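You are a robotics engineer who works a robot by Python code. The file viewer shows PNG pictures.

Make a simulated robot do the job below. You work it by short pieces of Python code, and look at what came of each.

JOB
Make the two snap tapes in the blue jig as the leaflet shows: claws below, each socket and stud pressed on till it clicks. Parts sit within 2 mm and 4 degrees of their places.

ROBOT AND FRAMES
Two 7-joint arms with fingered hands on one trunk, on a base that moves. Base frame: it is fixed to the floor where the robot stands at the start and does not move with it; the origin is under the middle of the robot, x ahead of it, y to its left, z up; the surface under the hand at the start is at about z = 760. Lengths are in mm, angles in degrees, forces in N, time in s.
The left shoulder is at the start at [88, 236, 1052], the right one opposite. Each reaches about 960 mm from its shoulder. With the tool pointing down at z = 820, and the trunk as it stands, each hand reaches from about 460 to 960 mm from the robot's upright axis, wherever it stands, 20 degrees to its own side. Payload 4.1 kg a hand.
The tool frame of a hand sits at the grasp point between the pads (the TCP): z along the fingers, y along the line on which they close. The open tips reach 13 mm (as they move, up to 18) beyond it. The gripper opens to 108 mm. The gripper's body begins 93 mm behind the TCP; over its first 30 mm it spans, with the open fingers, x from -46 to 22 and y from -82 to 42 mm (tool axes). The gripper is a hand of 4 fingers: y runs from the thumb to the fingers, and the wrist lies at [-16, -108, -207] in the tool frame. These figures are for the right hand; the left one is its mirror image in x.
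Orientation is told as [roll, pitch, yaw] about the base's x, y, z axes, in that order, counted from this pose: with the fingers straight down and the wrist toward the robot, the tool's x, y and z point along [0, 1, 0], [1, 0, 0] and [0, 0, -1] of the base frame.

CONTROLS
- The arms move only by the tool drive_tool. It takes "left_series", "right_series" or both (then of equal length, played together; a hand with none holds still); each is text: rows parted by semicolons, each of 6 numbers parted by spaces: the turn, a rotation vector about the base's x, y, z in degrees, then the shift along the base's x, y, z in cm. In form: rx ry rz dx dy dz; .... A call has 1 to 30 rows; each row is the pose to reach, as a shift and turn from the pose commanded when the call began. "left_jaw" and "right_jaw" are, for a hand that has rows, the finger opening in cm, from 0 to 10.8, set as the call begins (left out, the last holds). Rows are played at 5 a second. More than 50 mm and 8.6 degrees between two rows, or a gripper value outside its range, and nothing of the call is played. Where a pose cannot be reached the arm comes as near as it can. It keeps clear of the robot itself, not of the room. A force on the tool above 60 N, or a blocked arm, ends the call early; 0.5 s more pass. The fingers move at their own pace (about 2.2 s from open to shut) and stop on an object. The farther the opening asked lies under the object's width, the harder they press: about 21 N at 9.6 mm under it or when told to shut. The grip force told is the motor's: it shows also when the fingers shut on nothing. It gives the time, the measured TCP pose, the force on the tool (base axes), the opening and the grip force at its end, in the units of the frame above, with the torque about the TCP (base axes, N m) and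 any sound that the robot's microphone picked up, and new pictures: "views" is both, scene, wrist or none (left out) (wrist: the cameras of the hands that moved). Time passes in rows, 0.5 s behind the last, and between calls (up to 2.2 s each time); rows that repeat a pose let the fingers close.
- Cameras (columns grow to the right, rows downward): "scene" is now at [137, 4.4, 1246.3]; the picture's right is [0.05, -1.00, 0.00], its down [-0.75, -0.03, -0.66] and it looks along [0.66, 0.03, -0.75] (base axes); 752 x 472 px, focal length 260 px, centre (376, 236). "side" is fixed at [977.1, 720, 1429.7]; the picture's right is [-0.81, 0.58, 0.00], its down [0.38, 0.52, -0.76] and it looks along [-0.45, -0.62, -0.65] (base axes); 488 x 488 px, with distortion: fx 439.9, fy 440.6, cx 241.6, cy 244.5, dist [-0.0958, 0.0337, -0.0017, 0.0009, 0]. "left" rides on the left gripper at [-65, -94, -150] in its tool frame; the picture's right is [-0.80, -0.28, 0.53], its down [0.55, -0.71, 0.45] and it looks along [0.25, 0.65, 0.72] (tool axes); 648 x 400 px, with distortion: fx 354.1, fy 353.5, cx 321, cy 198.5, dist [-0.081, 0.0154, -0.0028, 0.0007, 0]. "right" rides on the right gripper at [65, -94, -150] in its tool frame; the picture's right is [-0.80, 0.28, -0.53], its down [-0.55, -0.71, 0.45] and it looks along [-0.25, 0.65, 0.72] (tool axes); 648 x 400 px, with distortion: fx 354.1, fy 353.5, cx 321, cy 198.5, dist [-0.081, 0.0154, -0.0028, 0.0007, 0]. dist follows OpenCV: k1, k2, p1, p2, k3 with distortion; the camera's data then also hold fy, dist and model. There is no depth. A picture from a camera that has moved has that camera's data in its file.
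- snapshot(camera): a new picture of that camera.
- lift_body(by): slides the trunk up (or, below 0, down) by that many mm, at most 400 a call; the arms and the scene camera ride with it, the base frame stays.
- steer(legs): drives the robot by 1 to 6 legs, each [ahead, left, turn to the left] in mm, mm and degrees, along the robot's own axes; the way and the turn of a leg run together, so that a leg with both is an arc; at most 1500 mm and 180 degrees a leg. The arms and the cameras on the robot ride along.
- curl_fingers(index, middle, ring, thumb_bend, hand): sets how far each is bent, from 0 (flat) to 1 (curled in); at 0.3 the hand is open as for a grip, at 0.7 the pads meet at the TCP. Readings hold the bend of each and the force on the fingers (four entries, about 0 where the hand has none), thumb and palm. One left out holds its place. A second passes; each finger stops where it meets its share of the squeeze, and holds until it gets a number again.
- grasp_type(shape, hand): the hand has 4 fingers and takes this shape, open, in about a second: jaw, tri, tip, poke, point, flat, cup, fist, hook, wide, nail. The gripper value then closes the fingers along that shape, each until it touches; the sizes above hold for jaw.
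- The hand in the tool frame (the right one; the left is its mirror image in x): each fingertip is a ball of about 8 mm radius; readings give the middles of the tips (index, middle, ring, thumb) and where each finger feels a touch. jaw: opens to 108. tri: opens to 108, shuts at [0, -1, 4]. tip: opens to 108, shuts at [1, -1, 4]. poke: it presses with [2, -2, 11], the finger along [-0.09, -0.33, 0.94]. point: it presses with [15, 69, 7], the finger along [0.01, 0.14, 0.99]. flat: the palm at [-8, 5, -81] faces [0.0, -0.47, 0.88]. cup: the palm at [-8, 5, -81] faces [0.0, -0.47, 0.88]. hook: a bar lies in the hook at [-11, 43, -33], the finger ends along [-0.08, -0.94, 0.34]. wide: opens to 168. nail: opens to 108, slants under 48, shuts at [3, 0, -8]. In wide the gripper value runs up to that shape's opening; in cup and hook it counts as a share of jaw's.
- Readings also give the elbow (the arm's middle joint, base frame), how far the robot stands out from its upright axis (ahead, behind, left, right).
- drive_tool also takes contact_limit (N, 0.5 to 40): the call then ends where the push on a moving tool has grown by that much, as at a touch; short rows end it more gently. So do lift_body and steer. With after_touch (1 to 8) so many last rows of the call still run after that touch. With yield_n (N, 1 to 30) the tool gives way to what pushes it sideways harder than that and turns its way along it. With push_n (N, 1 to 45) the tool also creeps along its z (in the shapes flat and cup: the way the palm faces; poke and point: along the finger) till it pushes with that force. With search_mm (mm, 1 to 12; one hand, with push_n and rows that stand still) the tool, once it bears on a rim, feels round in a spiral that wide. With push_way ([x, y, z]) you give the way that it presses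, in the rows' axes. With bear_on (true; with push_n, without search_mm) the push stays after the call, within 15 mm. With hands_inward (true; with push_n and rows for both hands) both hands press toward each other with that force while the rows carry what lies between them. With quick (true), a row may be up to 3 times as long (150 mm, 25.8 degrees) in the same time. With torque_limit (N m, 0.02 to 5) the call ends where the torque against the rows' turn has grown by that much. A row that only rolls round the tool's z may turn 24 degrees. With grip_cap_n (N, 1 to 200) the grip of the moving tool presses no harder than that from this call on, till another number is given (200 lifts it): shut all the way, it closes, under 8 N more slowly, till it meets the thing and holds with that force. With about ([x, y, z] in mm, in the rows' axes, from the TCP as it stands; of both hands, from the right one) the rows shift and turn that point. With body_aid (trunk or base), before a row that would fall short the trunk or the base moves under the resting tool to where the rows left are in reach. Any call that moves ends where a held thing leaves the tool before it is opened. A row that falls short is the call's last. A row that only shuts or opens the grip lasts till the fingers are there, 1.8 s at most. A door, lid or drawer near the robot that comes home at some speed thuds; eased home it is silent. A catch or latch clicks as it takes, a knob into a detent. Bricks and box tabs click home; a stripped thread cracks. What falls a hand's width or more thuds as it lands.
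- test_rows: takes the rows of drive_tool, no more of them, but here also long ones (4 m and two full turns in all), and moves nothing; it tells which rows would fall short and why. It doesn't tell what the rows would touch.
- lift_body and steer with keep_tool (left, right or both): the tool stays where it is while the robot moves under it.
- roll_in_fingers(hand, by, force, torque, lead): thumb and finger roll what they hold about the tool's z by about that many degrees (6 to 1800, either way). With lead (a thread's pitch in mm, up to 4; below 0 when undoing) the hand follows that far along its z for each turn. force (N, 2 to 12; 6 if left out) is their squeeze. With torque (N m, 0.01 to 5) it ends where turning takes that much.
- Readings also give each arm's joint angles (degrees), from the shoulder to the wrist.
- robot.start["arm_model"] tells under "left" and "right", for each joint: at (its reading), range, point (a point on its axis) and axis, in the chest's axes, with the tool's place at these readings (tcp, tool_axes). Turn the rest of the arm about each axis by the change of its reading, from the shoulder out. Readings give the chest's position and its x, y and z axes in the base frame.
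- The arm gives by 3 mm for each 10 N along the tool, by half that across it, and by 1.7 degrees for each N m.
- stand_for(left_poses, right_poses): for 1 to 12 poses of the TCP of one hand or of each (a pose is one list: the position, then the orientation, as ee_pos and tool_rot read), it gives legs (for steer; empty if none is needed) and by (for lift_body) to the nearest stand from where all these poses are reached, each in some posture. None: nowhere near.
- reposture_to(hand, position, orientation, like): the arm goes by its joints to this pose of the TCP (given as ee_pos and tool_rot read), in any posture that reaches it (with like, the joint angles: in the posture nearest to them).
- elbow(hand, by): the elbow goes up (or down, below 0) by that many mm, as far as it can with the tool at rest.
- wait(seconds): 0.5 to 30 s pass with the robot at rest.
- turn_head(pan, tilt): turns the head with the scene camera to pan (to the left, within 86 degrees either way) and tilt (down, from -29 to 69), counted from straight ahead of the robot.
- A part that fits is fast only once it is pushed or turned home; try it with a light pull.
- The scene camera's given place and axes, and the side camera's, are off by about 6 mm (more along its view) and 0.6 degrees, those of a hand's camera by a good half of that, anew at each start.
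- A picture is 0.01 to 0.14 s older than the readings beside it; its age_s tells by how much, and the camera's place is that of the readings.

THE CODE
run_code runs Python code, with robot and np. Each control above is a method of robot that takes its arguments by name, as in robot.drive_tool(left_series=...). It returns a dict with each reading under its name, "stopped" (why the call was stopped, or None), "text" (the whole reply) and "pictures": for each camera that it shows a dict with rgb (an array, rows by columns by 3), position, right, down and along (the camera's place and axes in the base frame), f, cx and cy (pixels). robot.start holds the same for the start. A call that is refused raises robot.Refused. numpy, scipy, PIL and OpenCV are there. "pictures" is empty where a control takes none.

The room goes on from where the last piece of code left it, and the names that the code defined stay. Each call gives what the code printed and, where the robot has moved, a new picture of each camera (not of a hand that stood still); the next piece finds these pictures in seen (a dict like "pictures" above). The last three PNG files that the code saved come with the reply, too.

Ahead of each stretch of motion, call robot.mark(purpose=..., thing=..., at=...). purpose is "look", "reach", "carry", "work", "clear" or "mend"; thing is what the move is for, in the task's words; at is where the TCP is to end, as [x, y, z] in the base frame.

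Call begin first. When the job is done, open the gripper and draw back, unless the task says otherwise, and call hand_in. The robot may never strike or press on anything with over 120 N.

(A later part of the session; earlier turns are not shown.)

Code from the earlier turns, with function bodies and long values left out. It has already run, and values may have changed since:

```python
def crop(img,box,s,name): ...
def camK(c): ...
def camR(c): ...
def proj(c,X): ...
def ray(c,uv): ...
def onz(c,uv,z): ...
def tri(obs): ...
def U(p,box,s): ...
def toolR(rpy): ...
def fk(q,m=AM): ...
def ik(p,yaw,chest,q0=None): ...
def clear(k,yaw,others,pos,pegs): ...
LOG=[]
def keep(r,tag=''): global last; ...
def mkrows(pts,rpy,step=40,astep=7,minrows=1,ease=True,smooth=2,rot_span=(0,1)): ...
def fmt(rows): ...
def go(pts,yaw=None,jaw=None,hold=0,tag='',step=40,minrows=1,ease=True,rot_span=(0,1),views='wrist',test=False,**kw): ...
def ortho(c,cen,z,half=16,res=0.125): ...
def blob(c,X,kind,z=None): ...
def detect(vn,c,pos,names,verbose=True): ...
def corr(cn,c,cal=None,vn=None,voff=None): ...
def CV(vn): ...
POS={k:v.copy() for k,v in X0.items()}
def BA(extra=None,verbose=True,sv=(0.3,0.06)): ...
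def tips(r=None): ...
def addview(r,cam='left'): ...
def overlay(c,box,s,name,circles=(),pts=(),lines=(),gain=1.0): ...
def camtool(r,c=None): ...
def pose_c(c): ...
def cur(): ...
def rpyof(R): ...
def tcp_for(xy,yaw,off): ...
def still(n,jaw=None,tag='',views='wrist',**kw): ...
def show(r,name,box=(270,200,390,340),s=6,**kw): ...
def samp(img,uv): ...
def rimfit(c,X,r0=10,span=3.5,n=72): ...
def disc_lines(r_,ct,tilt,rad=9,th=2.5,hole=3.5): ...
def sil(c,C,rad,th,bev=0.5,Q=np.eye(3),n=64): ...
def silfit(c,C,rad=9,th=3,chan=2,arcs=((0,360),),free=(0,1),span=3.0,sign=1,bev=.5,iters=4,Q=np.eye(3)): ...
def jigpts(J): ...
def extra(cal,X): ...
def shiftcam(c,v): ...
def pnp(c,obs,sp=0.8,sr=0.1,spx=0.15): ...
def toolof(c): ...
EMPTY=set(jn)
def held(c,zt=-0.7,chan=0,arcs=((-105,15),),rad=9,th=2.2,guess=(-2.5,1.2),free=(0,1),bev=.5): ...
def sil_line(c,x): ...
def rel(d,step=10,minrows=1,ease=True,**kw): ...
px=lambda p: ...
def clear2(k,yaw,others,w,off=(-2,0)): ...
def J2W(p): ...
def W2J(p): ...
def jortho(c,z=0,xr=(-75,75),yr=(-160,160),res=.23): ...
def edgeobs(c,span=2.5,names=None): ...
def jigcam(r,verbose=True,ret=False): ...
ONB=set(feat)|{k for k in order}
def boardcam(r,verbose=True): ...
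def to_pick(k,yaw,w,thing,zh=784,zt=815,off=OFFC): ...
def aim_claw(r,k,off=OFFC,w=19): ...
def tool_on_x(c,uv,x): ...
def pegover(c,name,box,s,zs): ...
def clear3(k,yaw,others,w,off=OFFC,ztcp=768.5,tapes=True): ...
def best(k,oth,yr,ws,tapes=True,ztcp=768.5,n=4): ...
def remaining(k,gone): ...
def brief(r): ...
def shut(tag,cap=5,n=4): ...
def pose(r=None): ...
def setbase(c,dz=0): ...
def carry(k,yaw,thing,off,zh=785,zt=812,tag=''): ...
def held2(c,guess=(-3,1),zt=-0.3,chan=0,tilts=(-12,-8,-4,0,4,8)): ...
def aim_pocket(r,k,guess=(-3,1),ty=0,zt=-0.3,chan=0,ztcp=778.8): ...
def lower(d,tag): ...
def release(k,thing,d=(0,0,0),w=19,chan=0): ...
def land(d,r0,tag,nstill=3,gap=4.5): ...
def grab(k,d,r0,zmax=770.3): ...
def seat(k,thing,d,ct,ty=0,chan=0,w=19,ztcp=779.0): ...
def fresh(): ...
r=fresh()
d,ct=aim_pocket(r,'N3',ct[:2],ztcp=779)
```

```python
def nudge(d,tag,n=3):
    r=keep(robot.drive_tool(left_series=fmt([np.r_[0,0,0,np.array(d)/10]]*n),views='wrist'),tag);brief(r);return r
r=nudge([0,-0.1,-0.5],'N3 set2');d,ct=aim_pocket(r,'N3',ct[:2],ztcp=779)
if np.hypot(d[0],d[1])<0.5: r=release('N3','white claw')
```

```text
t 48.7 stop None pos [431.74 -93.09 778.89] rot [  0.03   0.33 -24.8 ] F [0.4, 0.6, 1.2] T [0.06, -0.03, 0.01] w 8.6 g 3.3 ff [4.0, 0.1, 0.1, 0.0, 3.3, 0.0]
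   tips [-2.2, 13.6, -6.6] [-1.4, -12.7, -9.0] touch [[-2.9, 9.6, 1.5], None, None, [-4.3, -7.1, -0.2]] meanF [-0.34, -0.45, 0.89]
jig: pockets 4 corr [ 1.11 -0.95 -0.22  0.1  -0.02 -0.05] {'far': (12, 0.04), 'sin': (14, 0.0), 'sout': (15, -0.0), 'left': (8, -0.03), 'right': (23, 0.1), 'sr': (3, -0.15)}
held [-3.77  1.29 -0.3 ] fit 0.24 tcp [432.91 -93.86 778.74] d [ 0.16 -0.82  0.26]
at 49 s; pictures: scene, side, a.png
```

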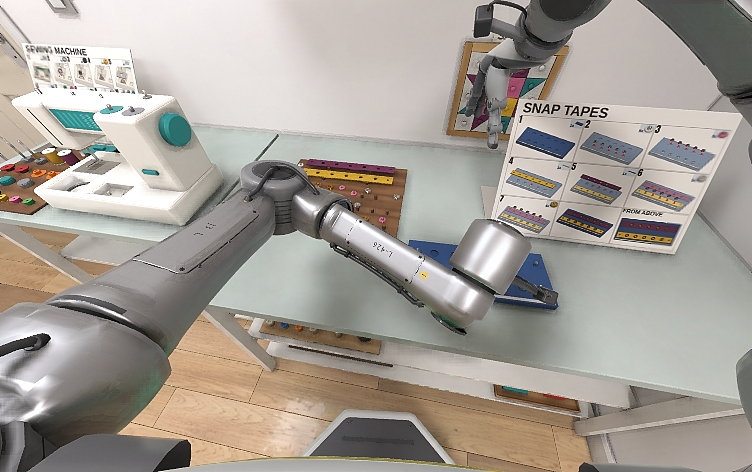

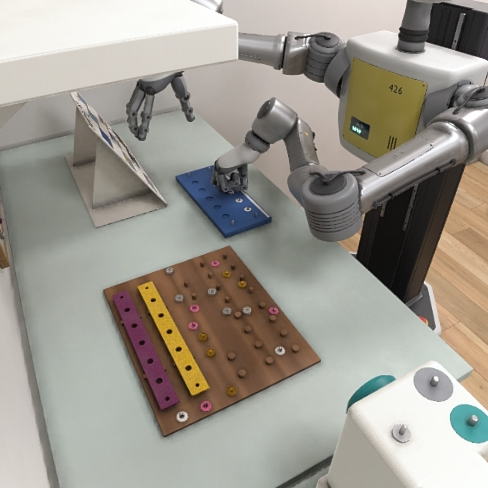

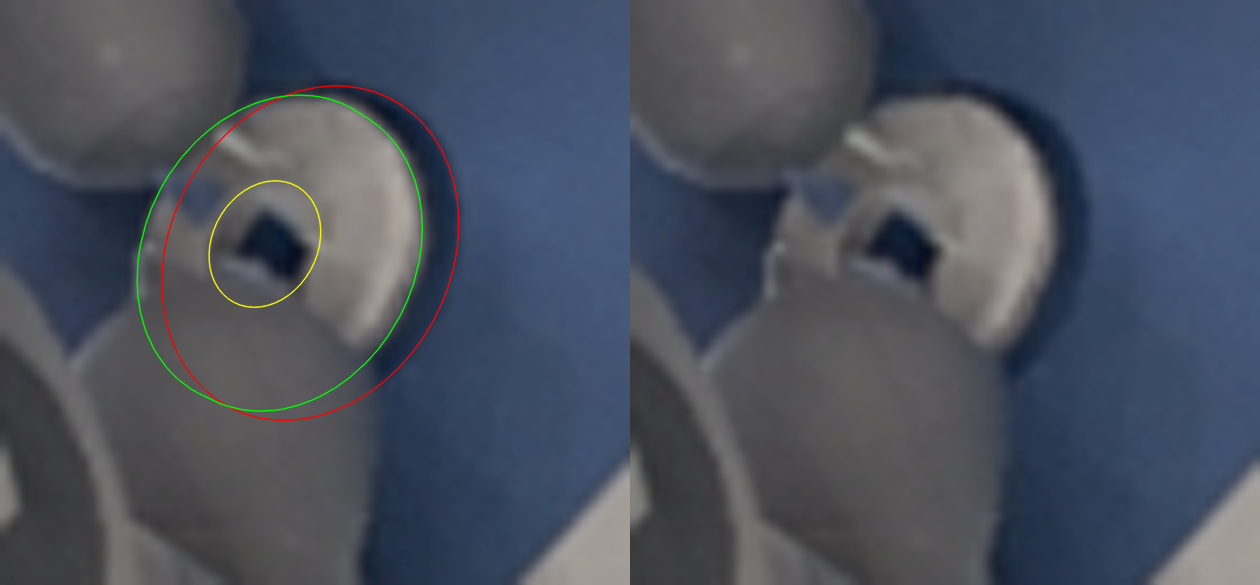

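```python
_ap=aim_pocket
def aim_pocket(r,k,guess=(-3,2),ty=0,zt=0.9,chan=0,ztcp=779.0): return _ap(r,k,guess,ty,zt,chan,ztcp)
d,ct=aim_pocket(r,'N3',(-3.2,2))
r=nudge([d[0],d[1],0.1],'N3 set3');d,ct=aim_pocket(r,'N3',ct[:2])
if np.hypot(d[0],d[1])<0.6: r=release('N3','white claw')
```

```text
jig: pockets 4 corr [ 1.11 -0.95 -0.22  0.1  -0.02 -0.05] {'far': (12, 0.04), 'sin': (14, 0.0), 'sout': (15, -0.0), 'left': (8, -0.03), 'right': (23, 0.1), 'sr': (3, -0.15)}
held [-3.32  2.06  0.9 ] fit 0.27 tcp [432.91 -93.86 778.74] d [-0.72 -0.91  0.26]
t 49.4 stop None pos [431.76 -94.53 779.6 ] rot [ -0.05   0.33 -24.83] F [0.9, 0.0, 0.4] T [-0.01, -0.03, 0.01] w 8.6 g 2.8 ff [3.5, 0.0, 0.0, 0.1, 3.1, 0.2]
   tips [-2.2, 13.6, -6.6] [-1.4, -12.7, -9.0] touch [[-3.1, 9.6, 1.4], None, None, [-4.1, -7.3, -0.2]] meanF [0.17, 0.02, 0.08]
jig: pockets 4 corr [ 1.03 -0.55 -0.85  0.18 -0.02 -0.03] {'far': (12, 0.03), 'sin': (14, 0.0), 'sout': (15, 0.0), 'left': (8, -0.01), 'right': (23, 0.05), 'sr': (3, -0.15)}
held [-3.31  2.02  0.9 ] fit 0.14 tcp [432.85 -94.68 778.86] d [-0.62 -0.12  0.14]
at 49 s; pictures: scene, side, a.png
```

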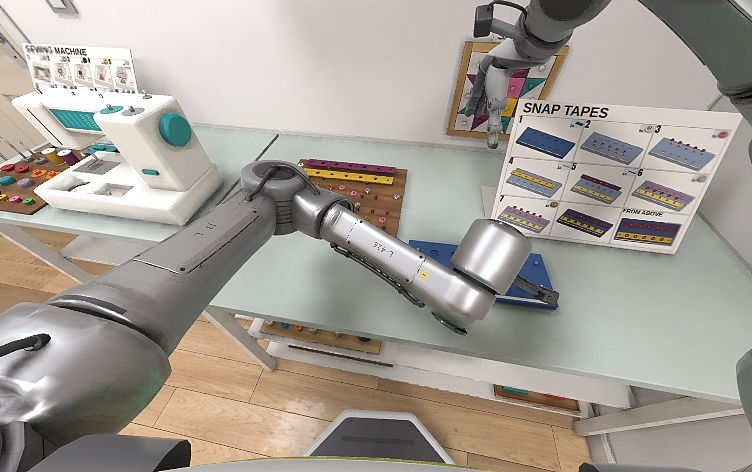

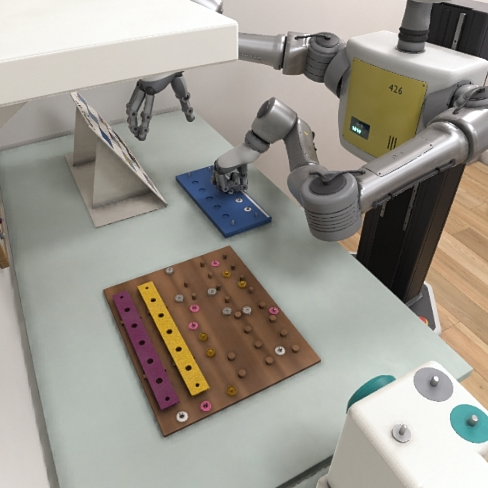

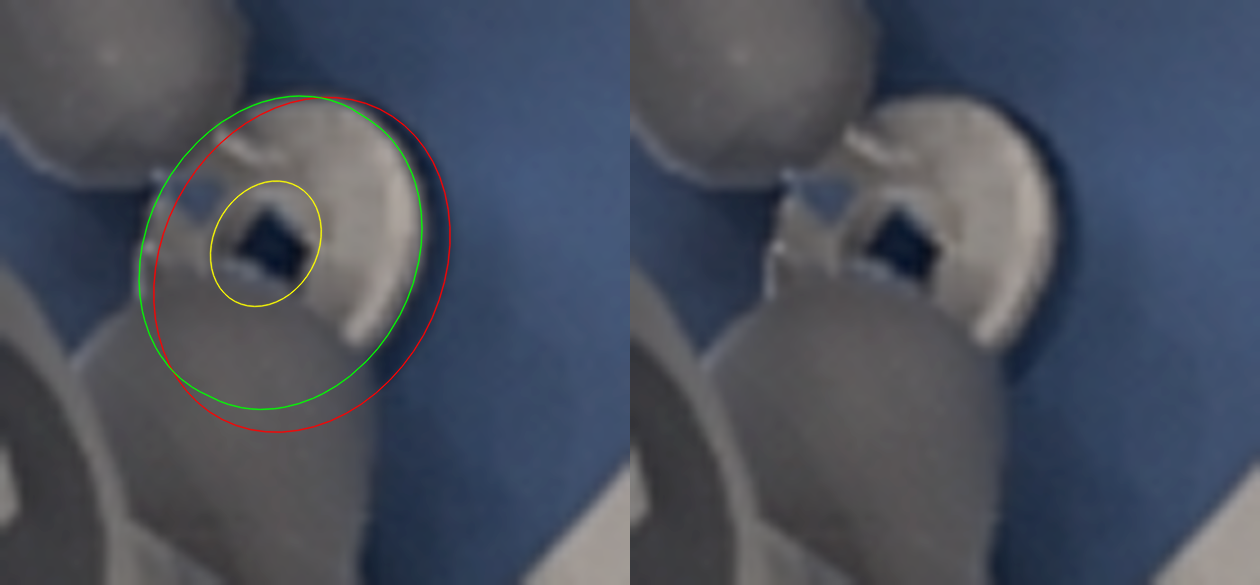

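```python
r=release('N3','white claw',d=(-0.4,0,0))
```

```text
t 51.0 stop None pos [431.32 -93.91 778.6 ] rot [  0.17   0.24 -24.83] F [0.9, 0.4, -0.1] T [0.01, 0.02, 0.03] w 18.1 g 0.0 ff [0.5, 0.0, 0.0, 0.1, 0.0, 0.0]
   tips [-2.4, 16.1, -6.7] [-1.4, -17.2, -8.7] touch [[-5.0, 15.5, 1.4], None, None, None] meanF [-0.12, 0.23, 0.47]
jig: pockets 4 corr [ 0.59 -0.75  0.65  0.02  0.1  -0.03] {'far': (12, 0.06), 'sin': (14, 0.0), 'sout': (15, 0.0), 'left': (8, -0.05), 'right': (23, 0.09), 'sr': (3, -0.1)}
seat [-0.74  0.31 -1.3 ] 0.23 tcp [431.68 -94.68 779.08]
at 51 s; pictures: scene, left, side, b.png
```

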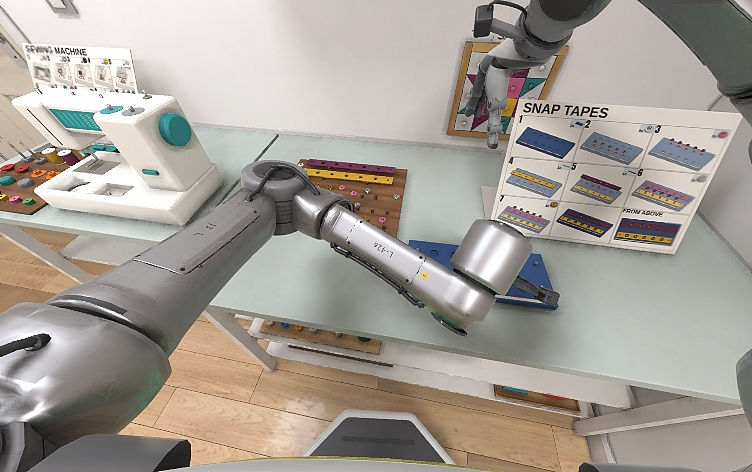

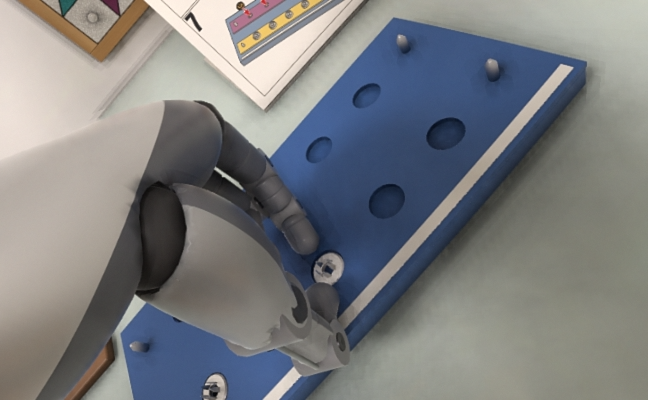

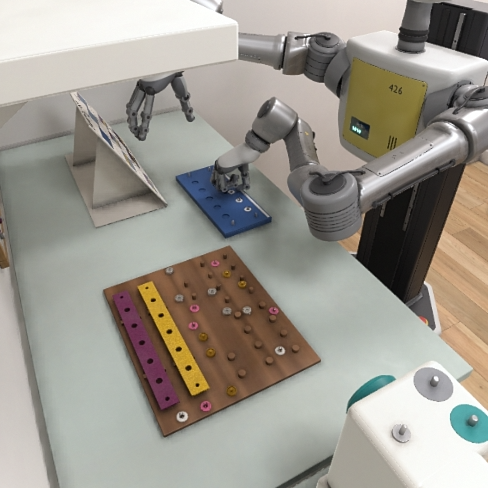

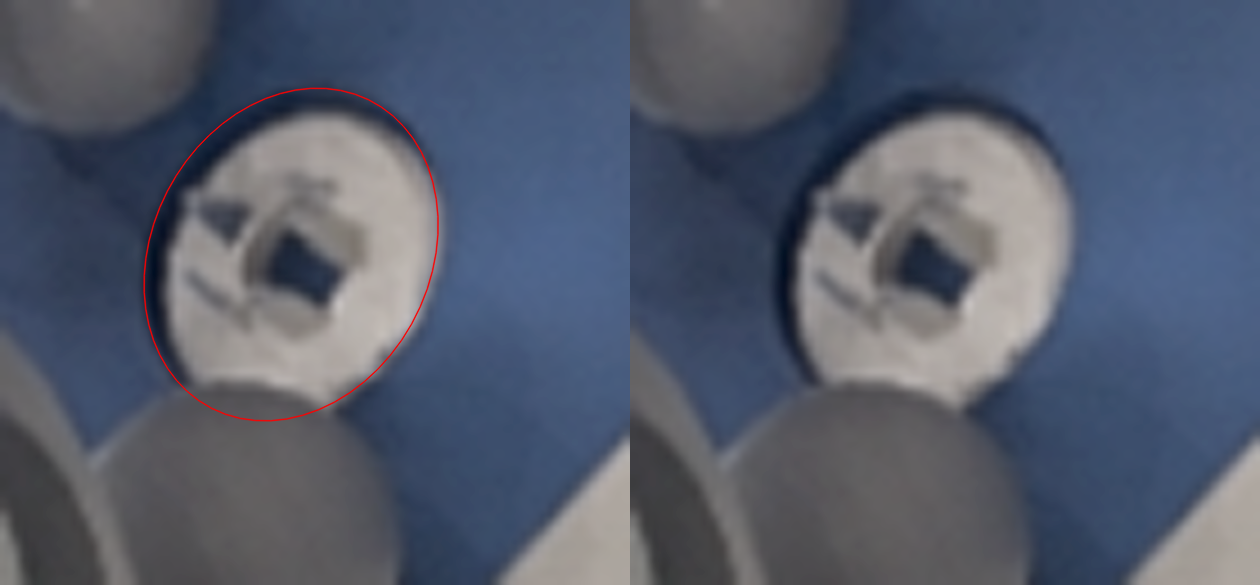

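```python
gone=['W2','W4','W5']
print(best('W3',remaining('W3',gone),range(-10,14,2),(16,19)))
for y in (-56,-60,-64,-68): print(y,best('W3',remaining('W3',gone),[y],(19,),n=2))
rr=[x for t_,x in LOG if t_=='W2 hover'][0]
p,R=pose(rr)
for nm,v in {'wrist':[16,-108,-207]}.items(): print(p+R@v, proj(CV('d0'),p+R@v))
crop(seen['side']['rgb'],(300,340,488,488),5,'a.png')
sd=CV('d0')
for uv in [(347,410),(372,378),(395,376),(432,362),(470,375)]: print(uv,[onz(sd,uv,z)[0] for z in (970,1000,1020)])
print(proj(sd,[[679,571,970],[679,571,1015],[634,571,970],[724,571,970]]))
```

```text
[(0.7, 4.0, 19.0, -1.4, 2.4), (0.7, 4.0, 16.0, -1.4, 0.9), (0.7, 2.0, 16.0, -1.4, 0.9), (0.6, 2.0, 19.0, -1.4, 2.4)]
-56 [(2.8, -56.0, 19.0, -3.0, -2.4), (2.3, -56.0, 19.0, -3.0, 0.0)]
-60 [(4.2, -60.0, 19.0, -3.0, -2.4), (3.7, -60.0, 19.0, -3.0, 0.0)]
-64 [(5.1, -64.0, 19.0, -3.0, 0.0), (4.9, -64.0, 19.0, -3.0, -2.4)]
-68 [(6.4, -68.0, 19.0, -3.0, 0.0), (6.1, -68.0, 19.0, -3.0, 2.4)]
[655.39 400.43 988.85] [[297.18 273.94]]
(347, 410) [array([740.48, 586.13, 970.  ]), array([ 756.23,  595.02, 1000.  ]), array([ 766.73,  600.94, 1020.  ])]
(372, 378) [array([686.44, 574.52, 970.  ]), array([ 705.74,  584.18, 1000.  ]), array([ 718.6 ,  590.61, 1020.  ])]
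(395, 376) [array([662.09, 589.4 , 970.  ]), array([ 683.  ,  598.07, 1000.  ]), array([ 696.93,  603.86, 1020.  ])]
(432, 362) [array([609.34, 604.21, 970.  ]), array([ 633.71,  611.91, 1000.  ]), array([ 649.96,  617.05, 1020.  ])]
(470, 375) [array([587.64, 644.41, 970.  ]), array([ 613.44,  649.47, 1000.  ]), array([ 630.64,  652.84, 1020.  ])]
[[374.   372.78]
 [381.83 350.37]
 [398.23 354.24]
 [347.71 392.67]]
at 51 s; pictures: a.png
```

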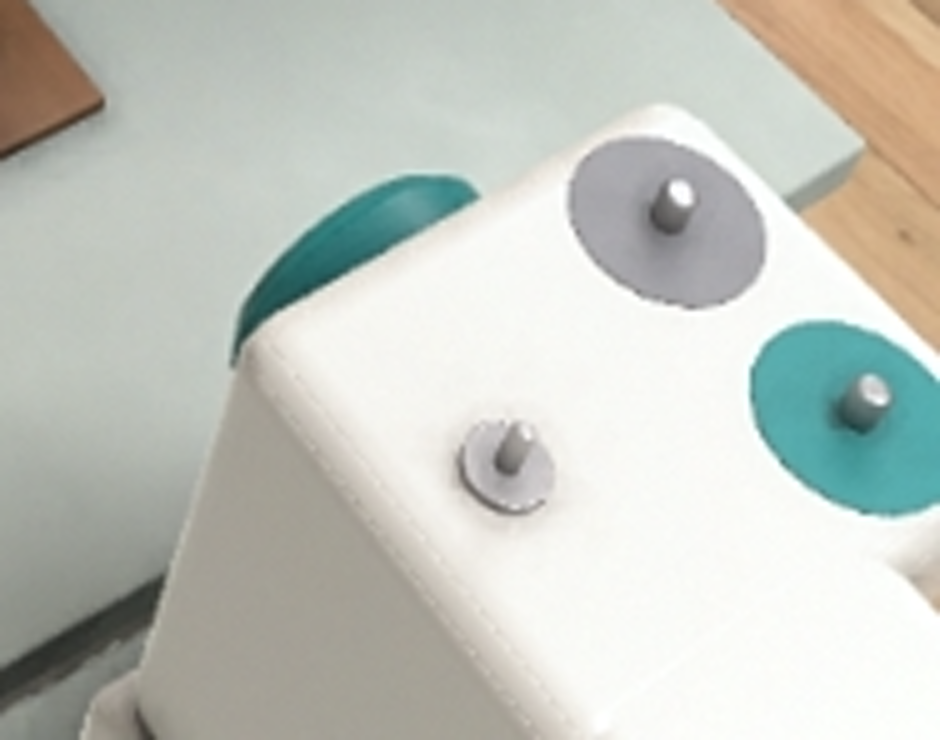

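```python
def to_pick(k,yaw,w,thing,zh=785,zt=815,off=(-2,0.3)):
    p,_=pose();t=tcp_for(POS[k],yaw,off)+[0,-1.2]
    robot.mark(purpose='reach',thing=thing,at=[*t,768])
    u=(t-p[:2])/np.linalg.norm(t-p[:2])
    path=[[*p[:2],p[2]+22],[*(p[:2]+u*35),zt+5],[*(t-u*35),zt],[*t,zh+16],[*t,zh]]
    tr=go(path,yaw,test=True,step=45,rot_span=(.1,.85))['text']
    if not tr.startswith('every'): print(tr);raise RuntimeError('reach')
    return go(path,yaw,jaw=w,step=45,rot_span=(.1,.85),tag=k+' hover')
_carry=carry
def carry(k,yaw,thing,off=(-3.2,2),zh=785,zt=812,bias=(0,2.0)):
    Rm=toolR([0,0,yaw]);o=np.array(off)-(np.r_[bias,0]@Rm)[:2]
    return _carry(k,yaw,thing,o,zh,zt)
r=to_pick('W3',-62,19,'white claw');d=aim_claw(r,'W3',off=(-2,0));print(r['left_elbow'])
```

```text
t 55.5 stop None pos [648.76 369.13 786.04] rot [ -0.07  -0.13 -62.29] F [0.6, -0.1, 0.0] T [-0.01, 0.03, -0.02] w 18.2 g 0.0 ff [0.0, 0.1, 0.0, 0.0, 0.1, 0.1]
   tips [-1.4, 18.8, -7.7] [-1.4, -17.2, -8.7] touch None meanF None
no board marks
disc-map [ 0.48 -2.73  0.  ] fit 0.13 d [  1.86  -0.74 -18.34] tcp [648.76 369.13 786.04]
[317.8, 646.4, 1068.2]
at 56 s; pictures: scene, left, side, a.png
```

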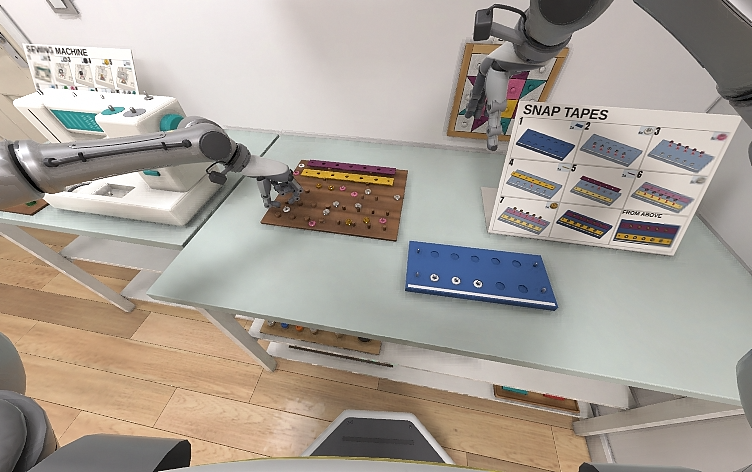

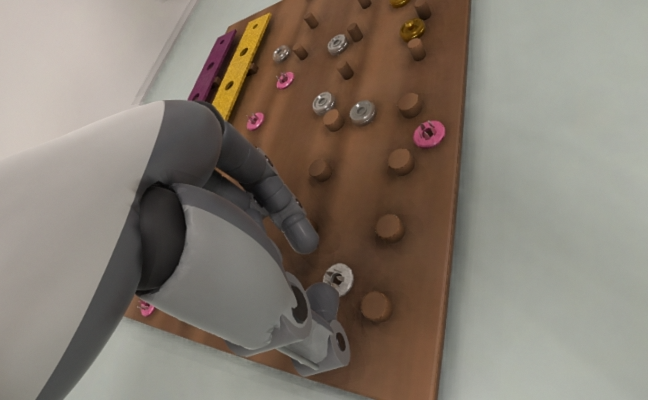

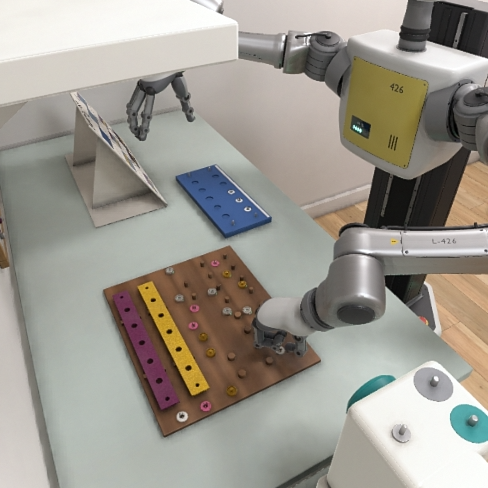

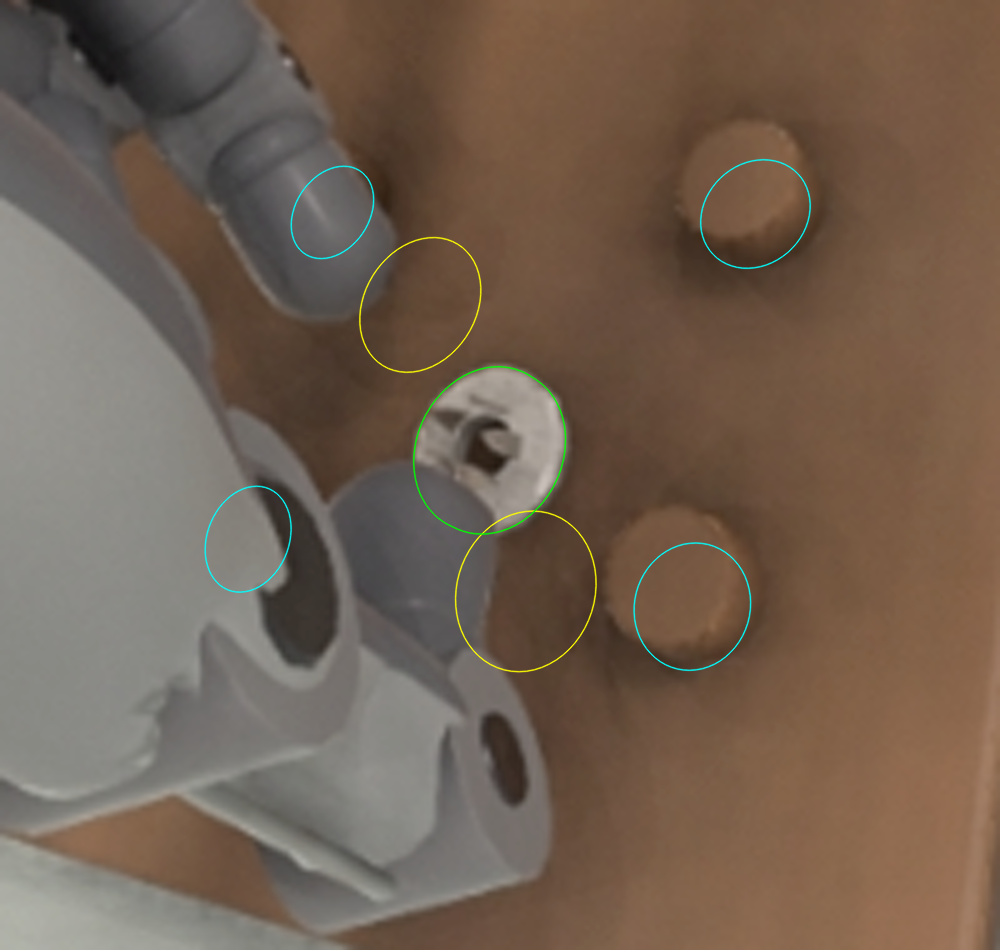

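```python
def boardcam(r,verbose=True):
    c0=corr('left',r['pictures']['left']);c=c0;v=np.zeros(6)
    for it in range(2):
        obs=[];nm=[]
        for k in sorted(ONB):
            if k[0] in 'SG':continue
            uv=proj(c,POS[k])[0];Xc=(POS[k]-c['position'])@camR(c).T
            if not(15<uv[0]<633 and 15<uv[1]<385) or np.hypot(*Xc[:2])>1.2*Xc[2]:continue
            kind=k[0] if k[0] in 'WP' else 'H'
            b=blob(c,POS[k],kind)
            if b is None:continue
            dn=18 if kind!='H' else (6.3 if k[1] in '06' else 10.5)
            if abs(b['d']-dn)<1.5 and not b['touch'] and b['ax'].max()/b['ax'].min()<1.25 and np.linalg.norm(b['p']-POS[k])<6 and b['con']>30:
                obs.append((POS[k],b['uv']));nm.append(k)
        if not obs: print('no board marks');return c
        c,v,e=pnp(c0,obs,spx=.35,sp=1.1)
    if verbose:print('board marks',nm,'corr',v,'maxerr',round(e,2))
    return c
d=aim_claw(r,'W3',off=(-2.2,0.4))
r=grab('W3',d,r)
r=carry('N4',-25,'white claw');EMPTY.discard('N4');d,ct=aim_pocket(r,'N4')
```

```text
board marks ['P2', 'P3', 'P4', 'V5', 'Y4', 'Y5', 'Y6'] corr [ 0.49  2.02 -1.47  0.11  0.04  0.1 ] maxerr 0.2
disc-map [-0.01  0.36  0.  ] fit 0.15 d [  0.89   0.33 -16.7 ] tcp [649.22 371.6  784.4 ]
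t 57.0 stop None pos [650.04 368.59 770.04] rot [ -0.08  -0.27 -62.23] F [0.2, 0.0, 3.1] T [-0.02, -0.05, -0.02] w 19.2 g 0.0 ff [2.7, 0.1, 0.1, 0.1, 0.1, 0.0]
   tips [-2.9, 17.3, -7.4] [-1.4, -17.2, -8.7] touch [[-6.6, 14.5, 0.7], None, None, None] meanF [0.72, -0.37, 2.91]
board marks ['P2', 'P4', 'V6', 'Y4', 'Y5'] corr [ 0.4   2.35 -1.16  0.08  0.04  0.05] maxerr 0.42
landed [650.38 371.22 768.74]
t 58.8 stop None pos [649.63 369.47 769.14] rot [ -0.01  -0.28 -62.22] F [0.8, -0.3, 3.3] T [-0.04, -0.02, 0.03] w 10.4 g 4.6 ff [5.9, 0.0, 0.0, 0.1, 4.7, 0.1]
   tips [-3.2, 14.2, -7.0] [-2.0, -12.8, -8.5] touch [[-3.2, 10.3, -1.1], None, None, [-1.8, -6.8, -0.4]] meanF [0.51, -0.17, 2.9]
board marks ['P3', 'P4', 'V5', 'V6', 'Y4', 'Y5'] corr [ 0.46  1.62 -0.25  0.07  0.04  0.12] maxerr 0.37
t 63.8 stop None pos [ 428.69 -138.01  786.59] rot [ -0.27  -0.18 -24.98] F [0.1, -0.2, 0.5] T [0.03, 0.0, 0.0] w 7.9 g 2.7 ff [2.2, 0.1, 0.1, 0.0, 2.1, 0.0]
   tips [-2.3, 13.7, -6.9] [-1.7, -12.7, -8.8] touch [[-5.7, 11.3, 0.7], None, None, [-4.1, -7.0, -0.2]] meanF None
jig: pockets 3 corr [ 0.08 -1.08 -0.84  0.08  0.06  0.12] {'far': (13, 0.05), 'sin': (10, 0.0), 'sout': (11, -0.05), 'right': (23, -0.05), 'sr': (3, -0.1)}
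held [-4.03  2.03  0.9 ] fit 0.12 tcp [ 428.58 -138.67  785.67] d [-0.82 -0.22 -6.67]
at 64 s; pictures: scene, left, side, c.png, a.png
```

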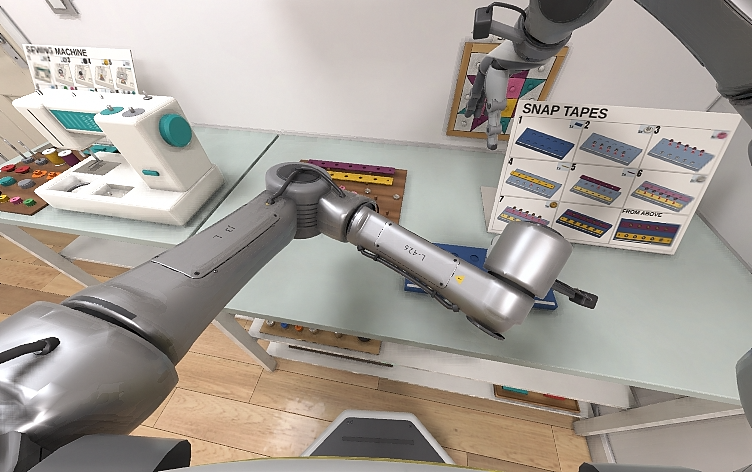

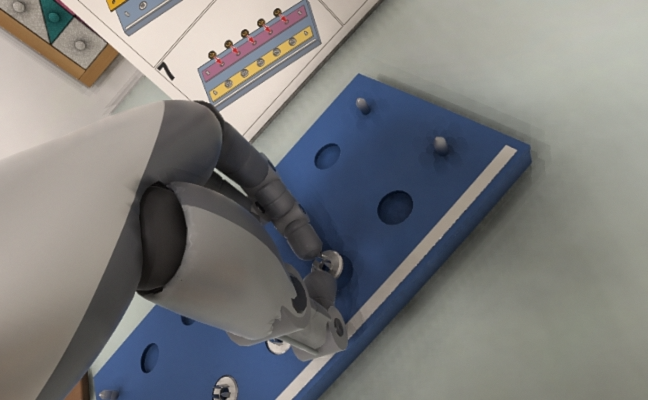

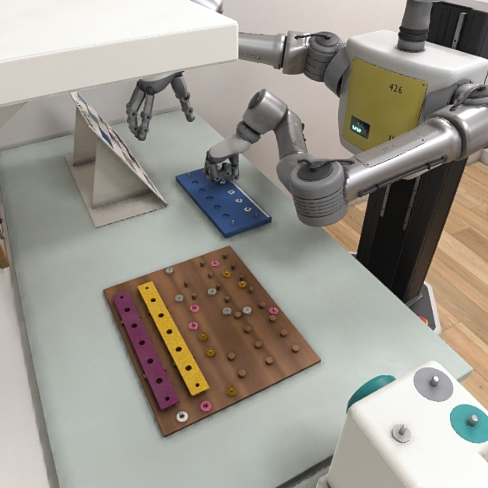

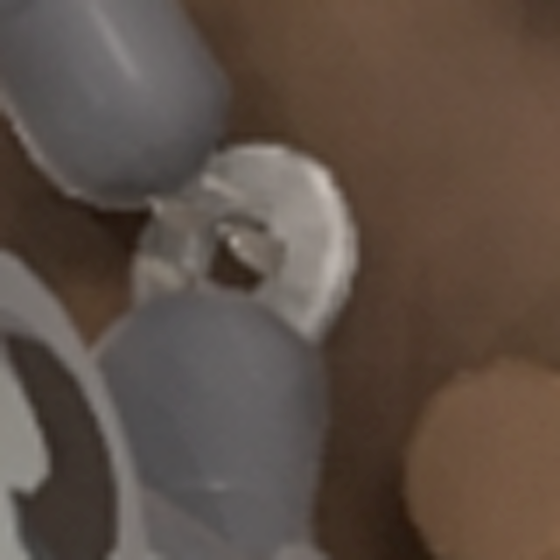

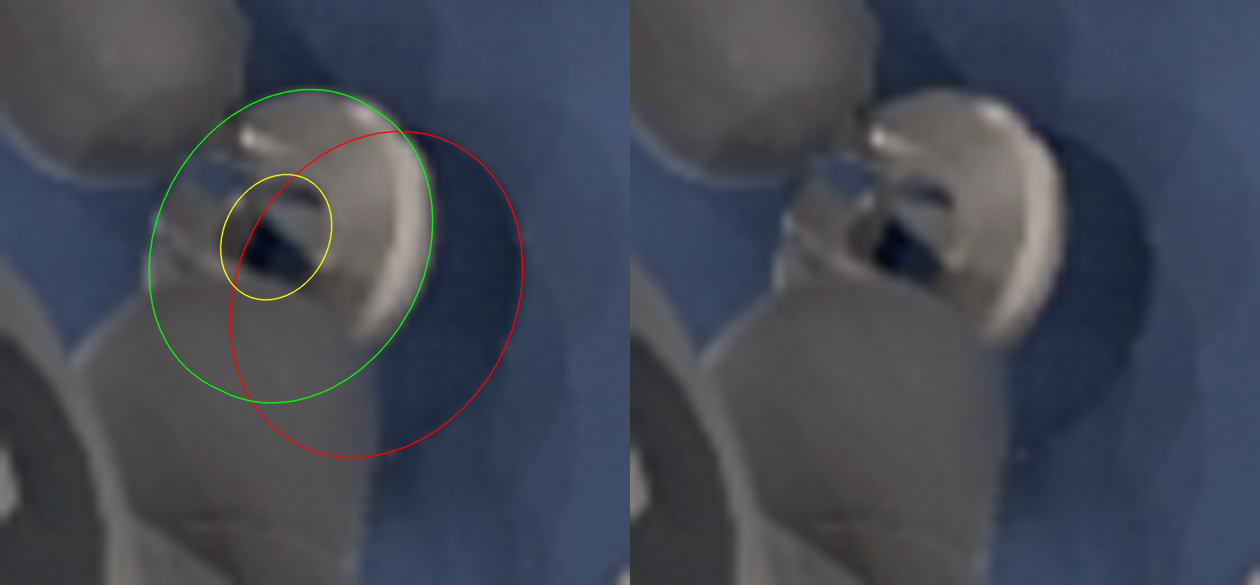

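```python
def seat(k,thing,d,ct,ty=0,chan=0,w=19,ztcp=779.0):
    r=lower(d,k+' low');d,ct=aim_pocket(r,k,ct[:2],ty,chan=chan,ztcp=ztcp)
    if np.hypot(d[0],d[1])>0.7 or d[2]<-1.3:
        r=nudge([d[0],d[1],min(d[2],0)*.6],k+' set');d,ct=aim_pocket(r,k,ct[:2],ty,chan=chan,ztcp=ztcp)
    if np.hypot(d[0],d[1])>0.8: raise RuntimeError('off')
    return release(k,thing,d=(d[0]*.3,d[1]*.3,0),w=w,chan=chan)
r=seat('N4','white claw',d,ct)
```

```text
t 64.7 stop None pos [ 427.18 -139.06  778.08] rot [ -0.14  -0.09 -24.9 ] F [-0.3, -0.3, 0.7] T [-0.04, 0.0, 0.03] w 7.9 g 2.6 ff [2.2, 0.1, 0.0, 0.0, 2.2, 0.1]
   tips [-2.3, 13.7, -6.9] [-1.7, -12.7, -8.8] touch [[-5.0, 11.0, 1.3], None, None, [-4.4, -6.6, -0.8]] meanF None
jig: pockets 3 corr [ 0.13 -0.34  1.28  0.01  0.01  0.07] {'far': (7, 0.03), 'sin': (10, 0.0), 'sout': (10, 0.0), 'right': (23, -0.0), 'sr': (3, -0.06)}
held [-3.93  2.    0.9 ] fit 0.25 tcp [ 427.26 -139.24  779.35] d [ 0.48  0.26 -0.35]
t 66.3 stop None pos [ 427.32 -138.96  778.21] rot [ -0.14  -0.1  -24.9 ] F [-0.3, 0.4, 0.1] T [0.01, 0.0, 0.03] w 18.6 g 0.1 ff [0.1, 0.1, 0.0, 0.1, 0.0, 0.1]
   tips [-1.7, 17.0, -7.2] [-0.8, -18.3, -8.4] touch None meanF [0.57, 0.32, -0.01]
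jig: pockets 3 corr [ 0.1  -0.2   1.29 -0.02  0.01  0.07] {'far': (7, 0.02), 'sin': (10, 0.01), 'sout': (10, 0.01), 'right': (23, 0.0), 'sr': (3, -0.05)}
seat [-0.47  0.16 -1.3 ] 0.15 tcp [ 427.37 -139.08  779.48]
at 66 s; pictures: scene, left, side, a.png, b.png
```

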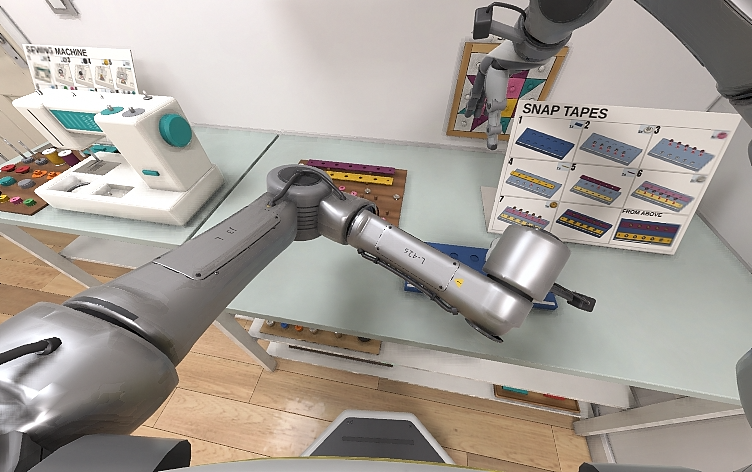

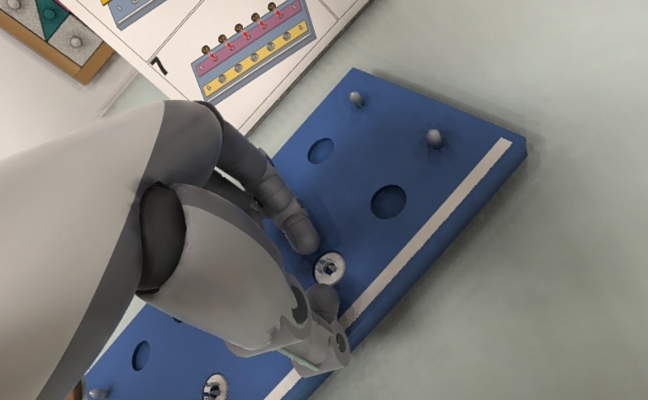

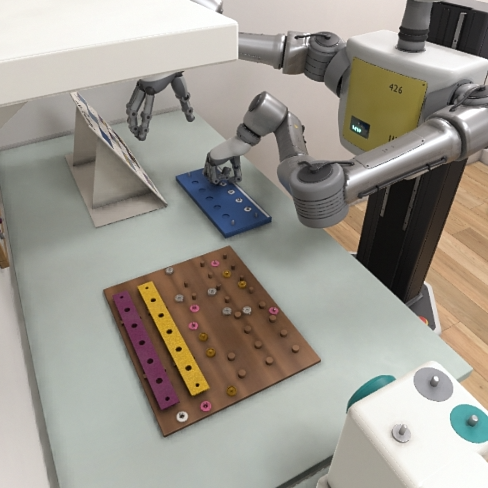

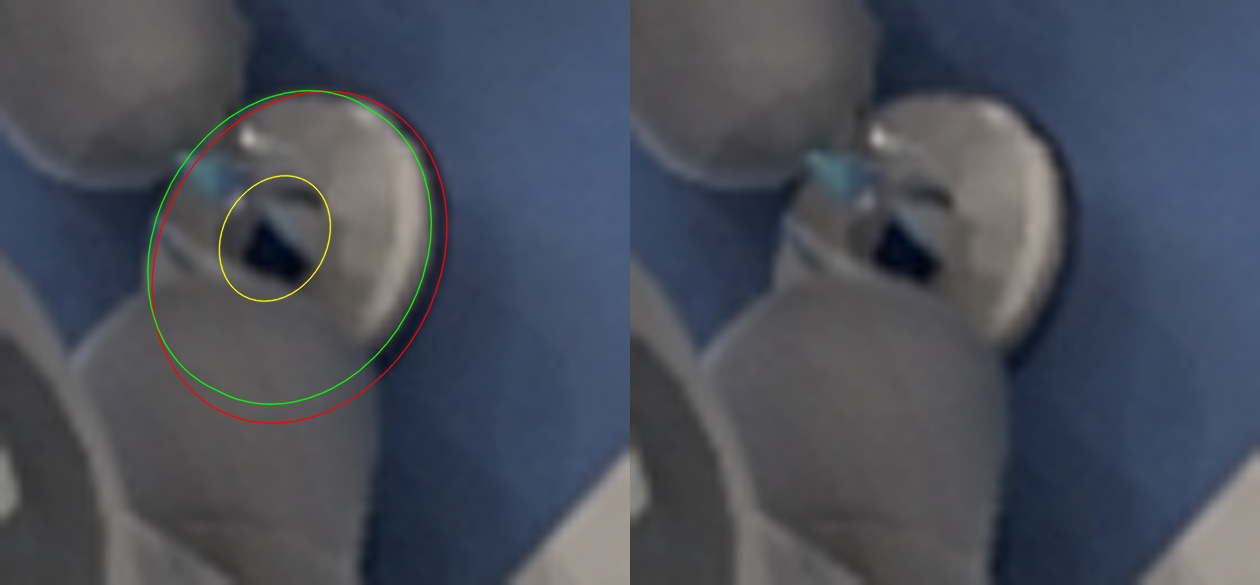

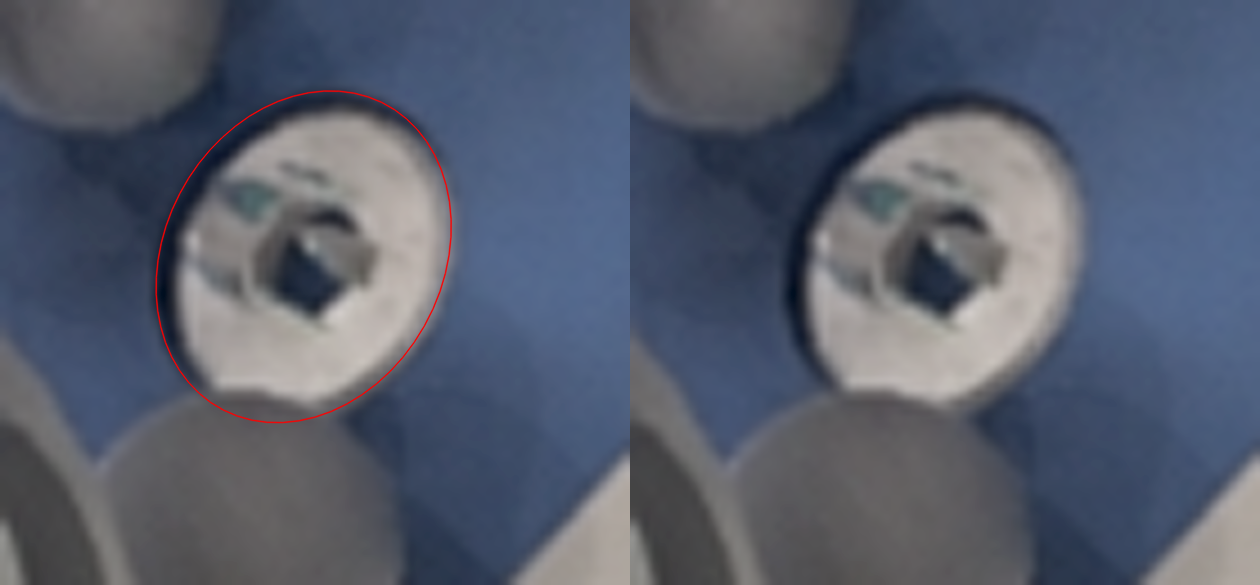

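```python
r=to_pick('W1',-24,19,'white claw',zh=787);d=aim_claw(r,'W1',off=(-1.8,0.3));print(r['left_elbow'])
```

```text
t 71.6 stop None pos [856.99 378.53 786.66] rot [  0.12   0.05 -24.19] F [0.3, -0.4, 0.3] T [0.0, -0.05, 0.01] w 18.6 g 0.1 ff [0.0, 0.0, 0.0, 0.0, 0.0, 0.0]
   tips [-1.7, 17.0, -7.2] [-0.8, -18.3, -8.4] touch None meanF None
board marks ['P1', 'V0', 'V1', 'V2', 'V3', 'Y0', 'Y1', 'Y2'] corr [ 0.54  1.1  -1.09  0.05  0.02  0.12] maxerr 0.4
disc-map [-0.09 -0.19  0.  ] fit 0.19 d [ -0.19   0.29 -17.84] tcp [857.42 379.97 785.54]
[428.0, 520.5, 1022.9]
at 72 s; pictures: scene, left, side, a.png
```

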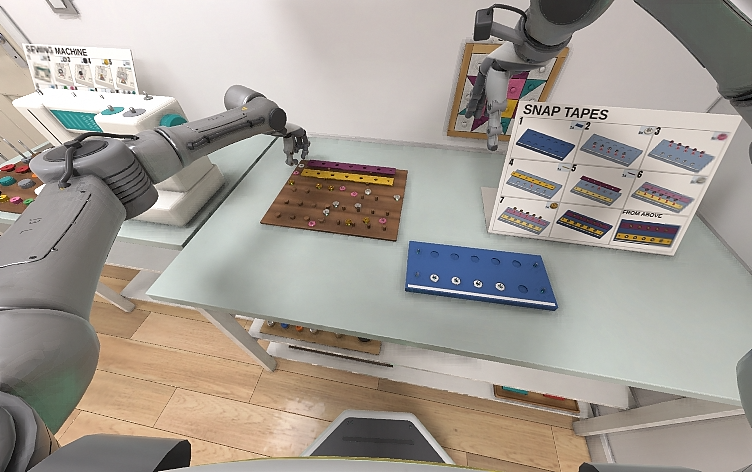

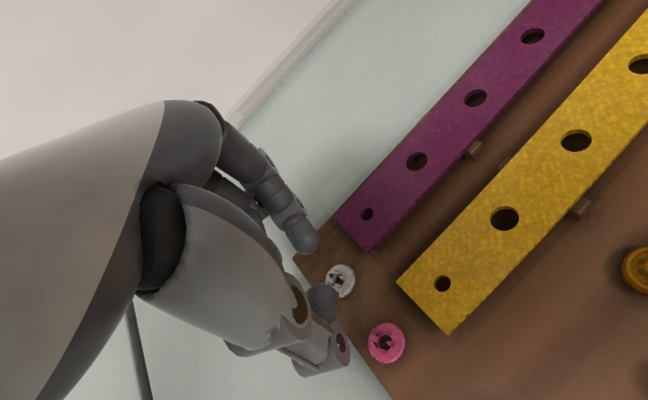

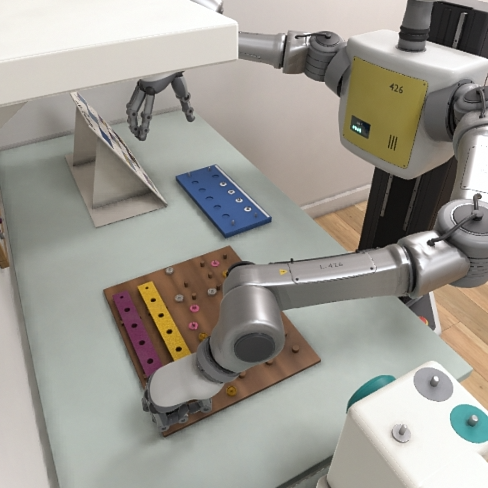

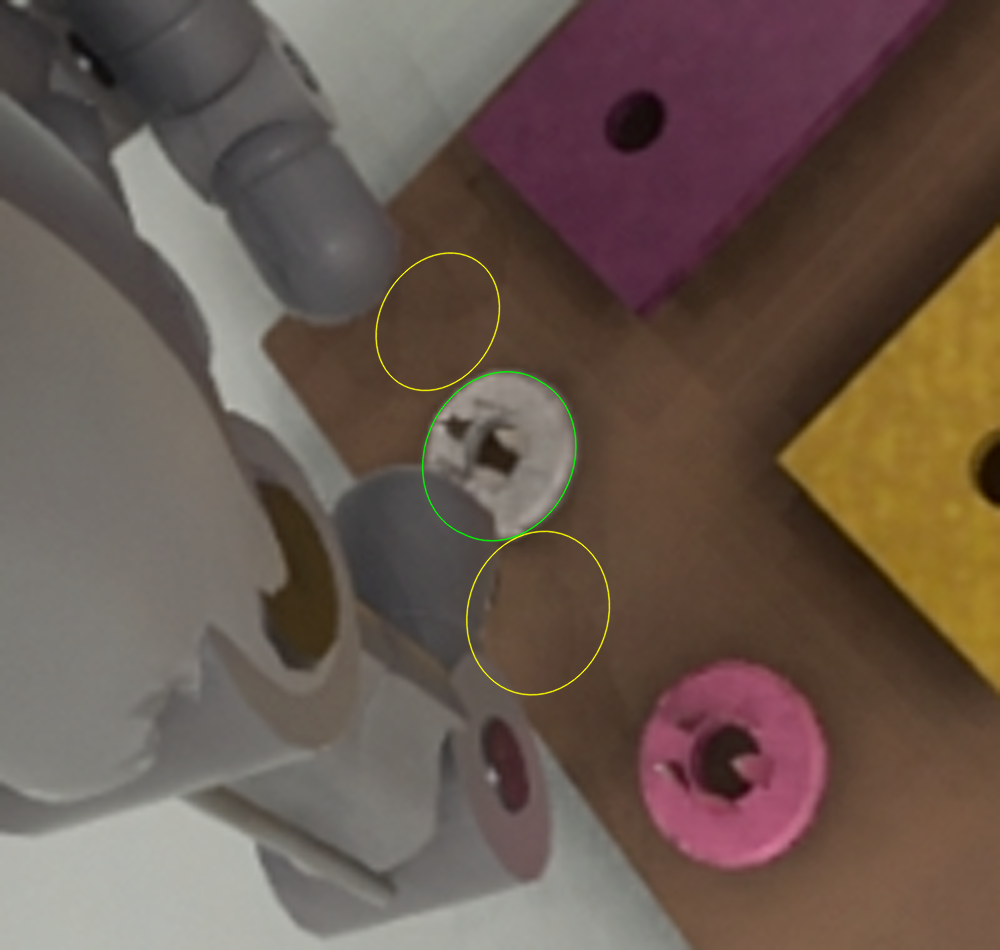

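```python
rW1=r
r=grab('W1',d,r)
r=carry('N5',-25,'white claw',off=(-3.5,2));EMPTY.discard('N5');d,ct=aim_pocket(r,'N5')
```

```text
t 73.0 stop None pos [856.95 378.88 769.32] rot [  0.05  -0.1  -24.14] F [-0.2, -1.0, 2.6] T [-0.02, -0.08, -0.01] w 19.1 g 0.0 ff [2.4, 0.0, 0.0, 0.0, 0.5, 0.0]
   tips [-1.5, 17.1, -6.9] [-0.8, -18.3, -8.4] touch [[-5.7, 13.6, 0.4], None, None, [-5.6, -14.4, 0.8]] meanF [0.34, 0.02, 2.81]
board marks ['P1', 'V0', 'V1', 'V2', 'Y0', 'Y1', 'Y2'] corr [ 0.61  0.31 -0.56  0.09  0.04 -0.01] maxerr 0.73
landed [857.47 379.39 768.73]
t 74.3 stop None pos [857.47 379.49 770.32] rot [  0.03  -0.11 -24.15] F [1.2, -0.3, 2.5] T [-0.03, -0.04, 0.02] w 9.5 g 5.3 ff [7.1, 0.0, 0.0, 0.0, 4.6, 0.0]
   tips [-2.3, 14.3, -7.1] [-2.9, -12.2, -9.2] touch [[-3.8, 10.5, -1.3], None, None, [-2.8, -7.1, -1.0]] meanF [1.92, -0.59, 3.81]
board marks ['P1', 'V0', 'V1', 'V2', 'Y0', 'Y1', 'Y2'] corr [ 0.42  0.07 -0.93  0.08  0.03 -0.03] maxerr 0.58
t 80.2 stop None pos [ 423.35 -183.36  787.  ] rot [  0.13   0.09 -24.87] F [0.5, 0.3, 0.4] T [-0.02, 0.03, -0.01] w 6.4 g 3.2 ff [3.4, 0.0, 0.1, 0.1, 3.4, 0.0]
   tips [-2.6, 12.7, -6.9] [-0.9, -12.3, -8.4] touch [[-4.2, 10.9, 1.1], None, None, [-3.6, -7.8, 0.1]] meanF None
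jig: pockets 1 corr [-0.57  0.18 -0.73  0.11  0.15  0.03] {'far': (9, 0.07), 'sin': (6, 0.01), 'sout': (6, -0.04), 'right': (14, -0.02), 'sr': (3, 0.04)}
held [-2.65  1.73  0.9 ] fit 0.12 tcp [ 422.4  -182.84  786.05] d [ 0.3  -2.17 -7.05]
at 80 s; pictures: scene, left, side, c.png, a.png
```

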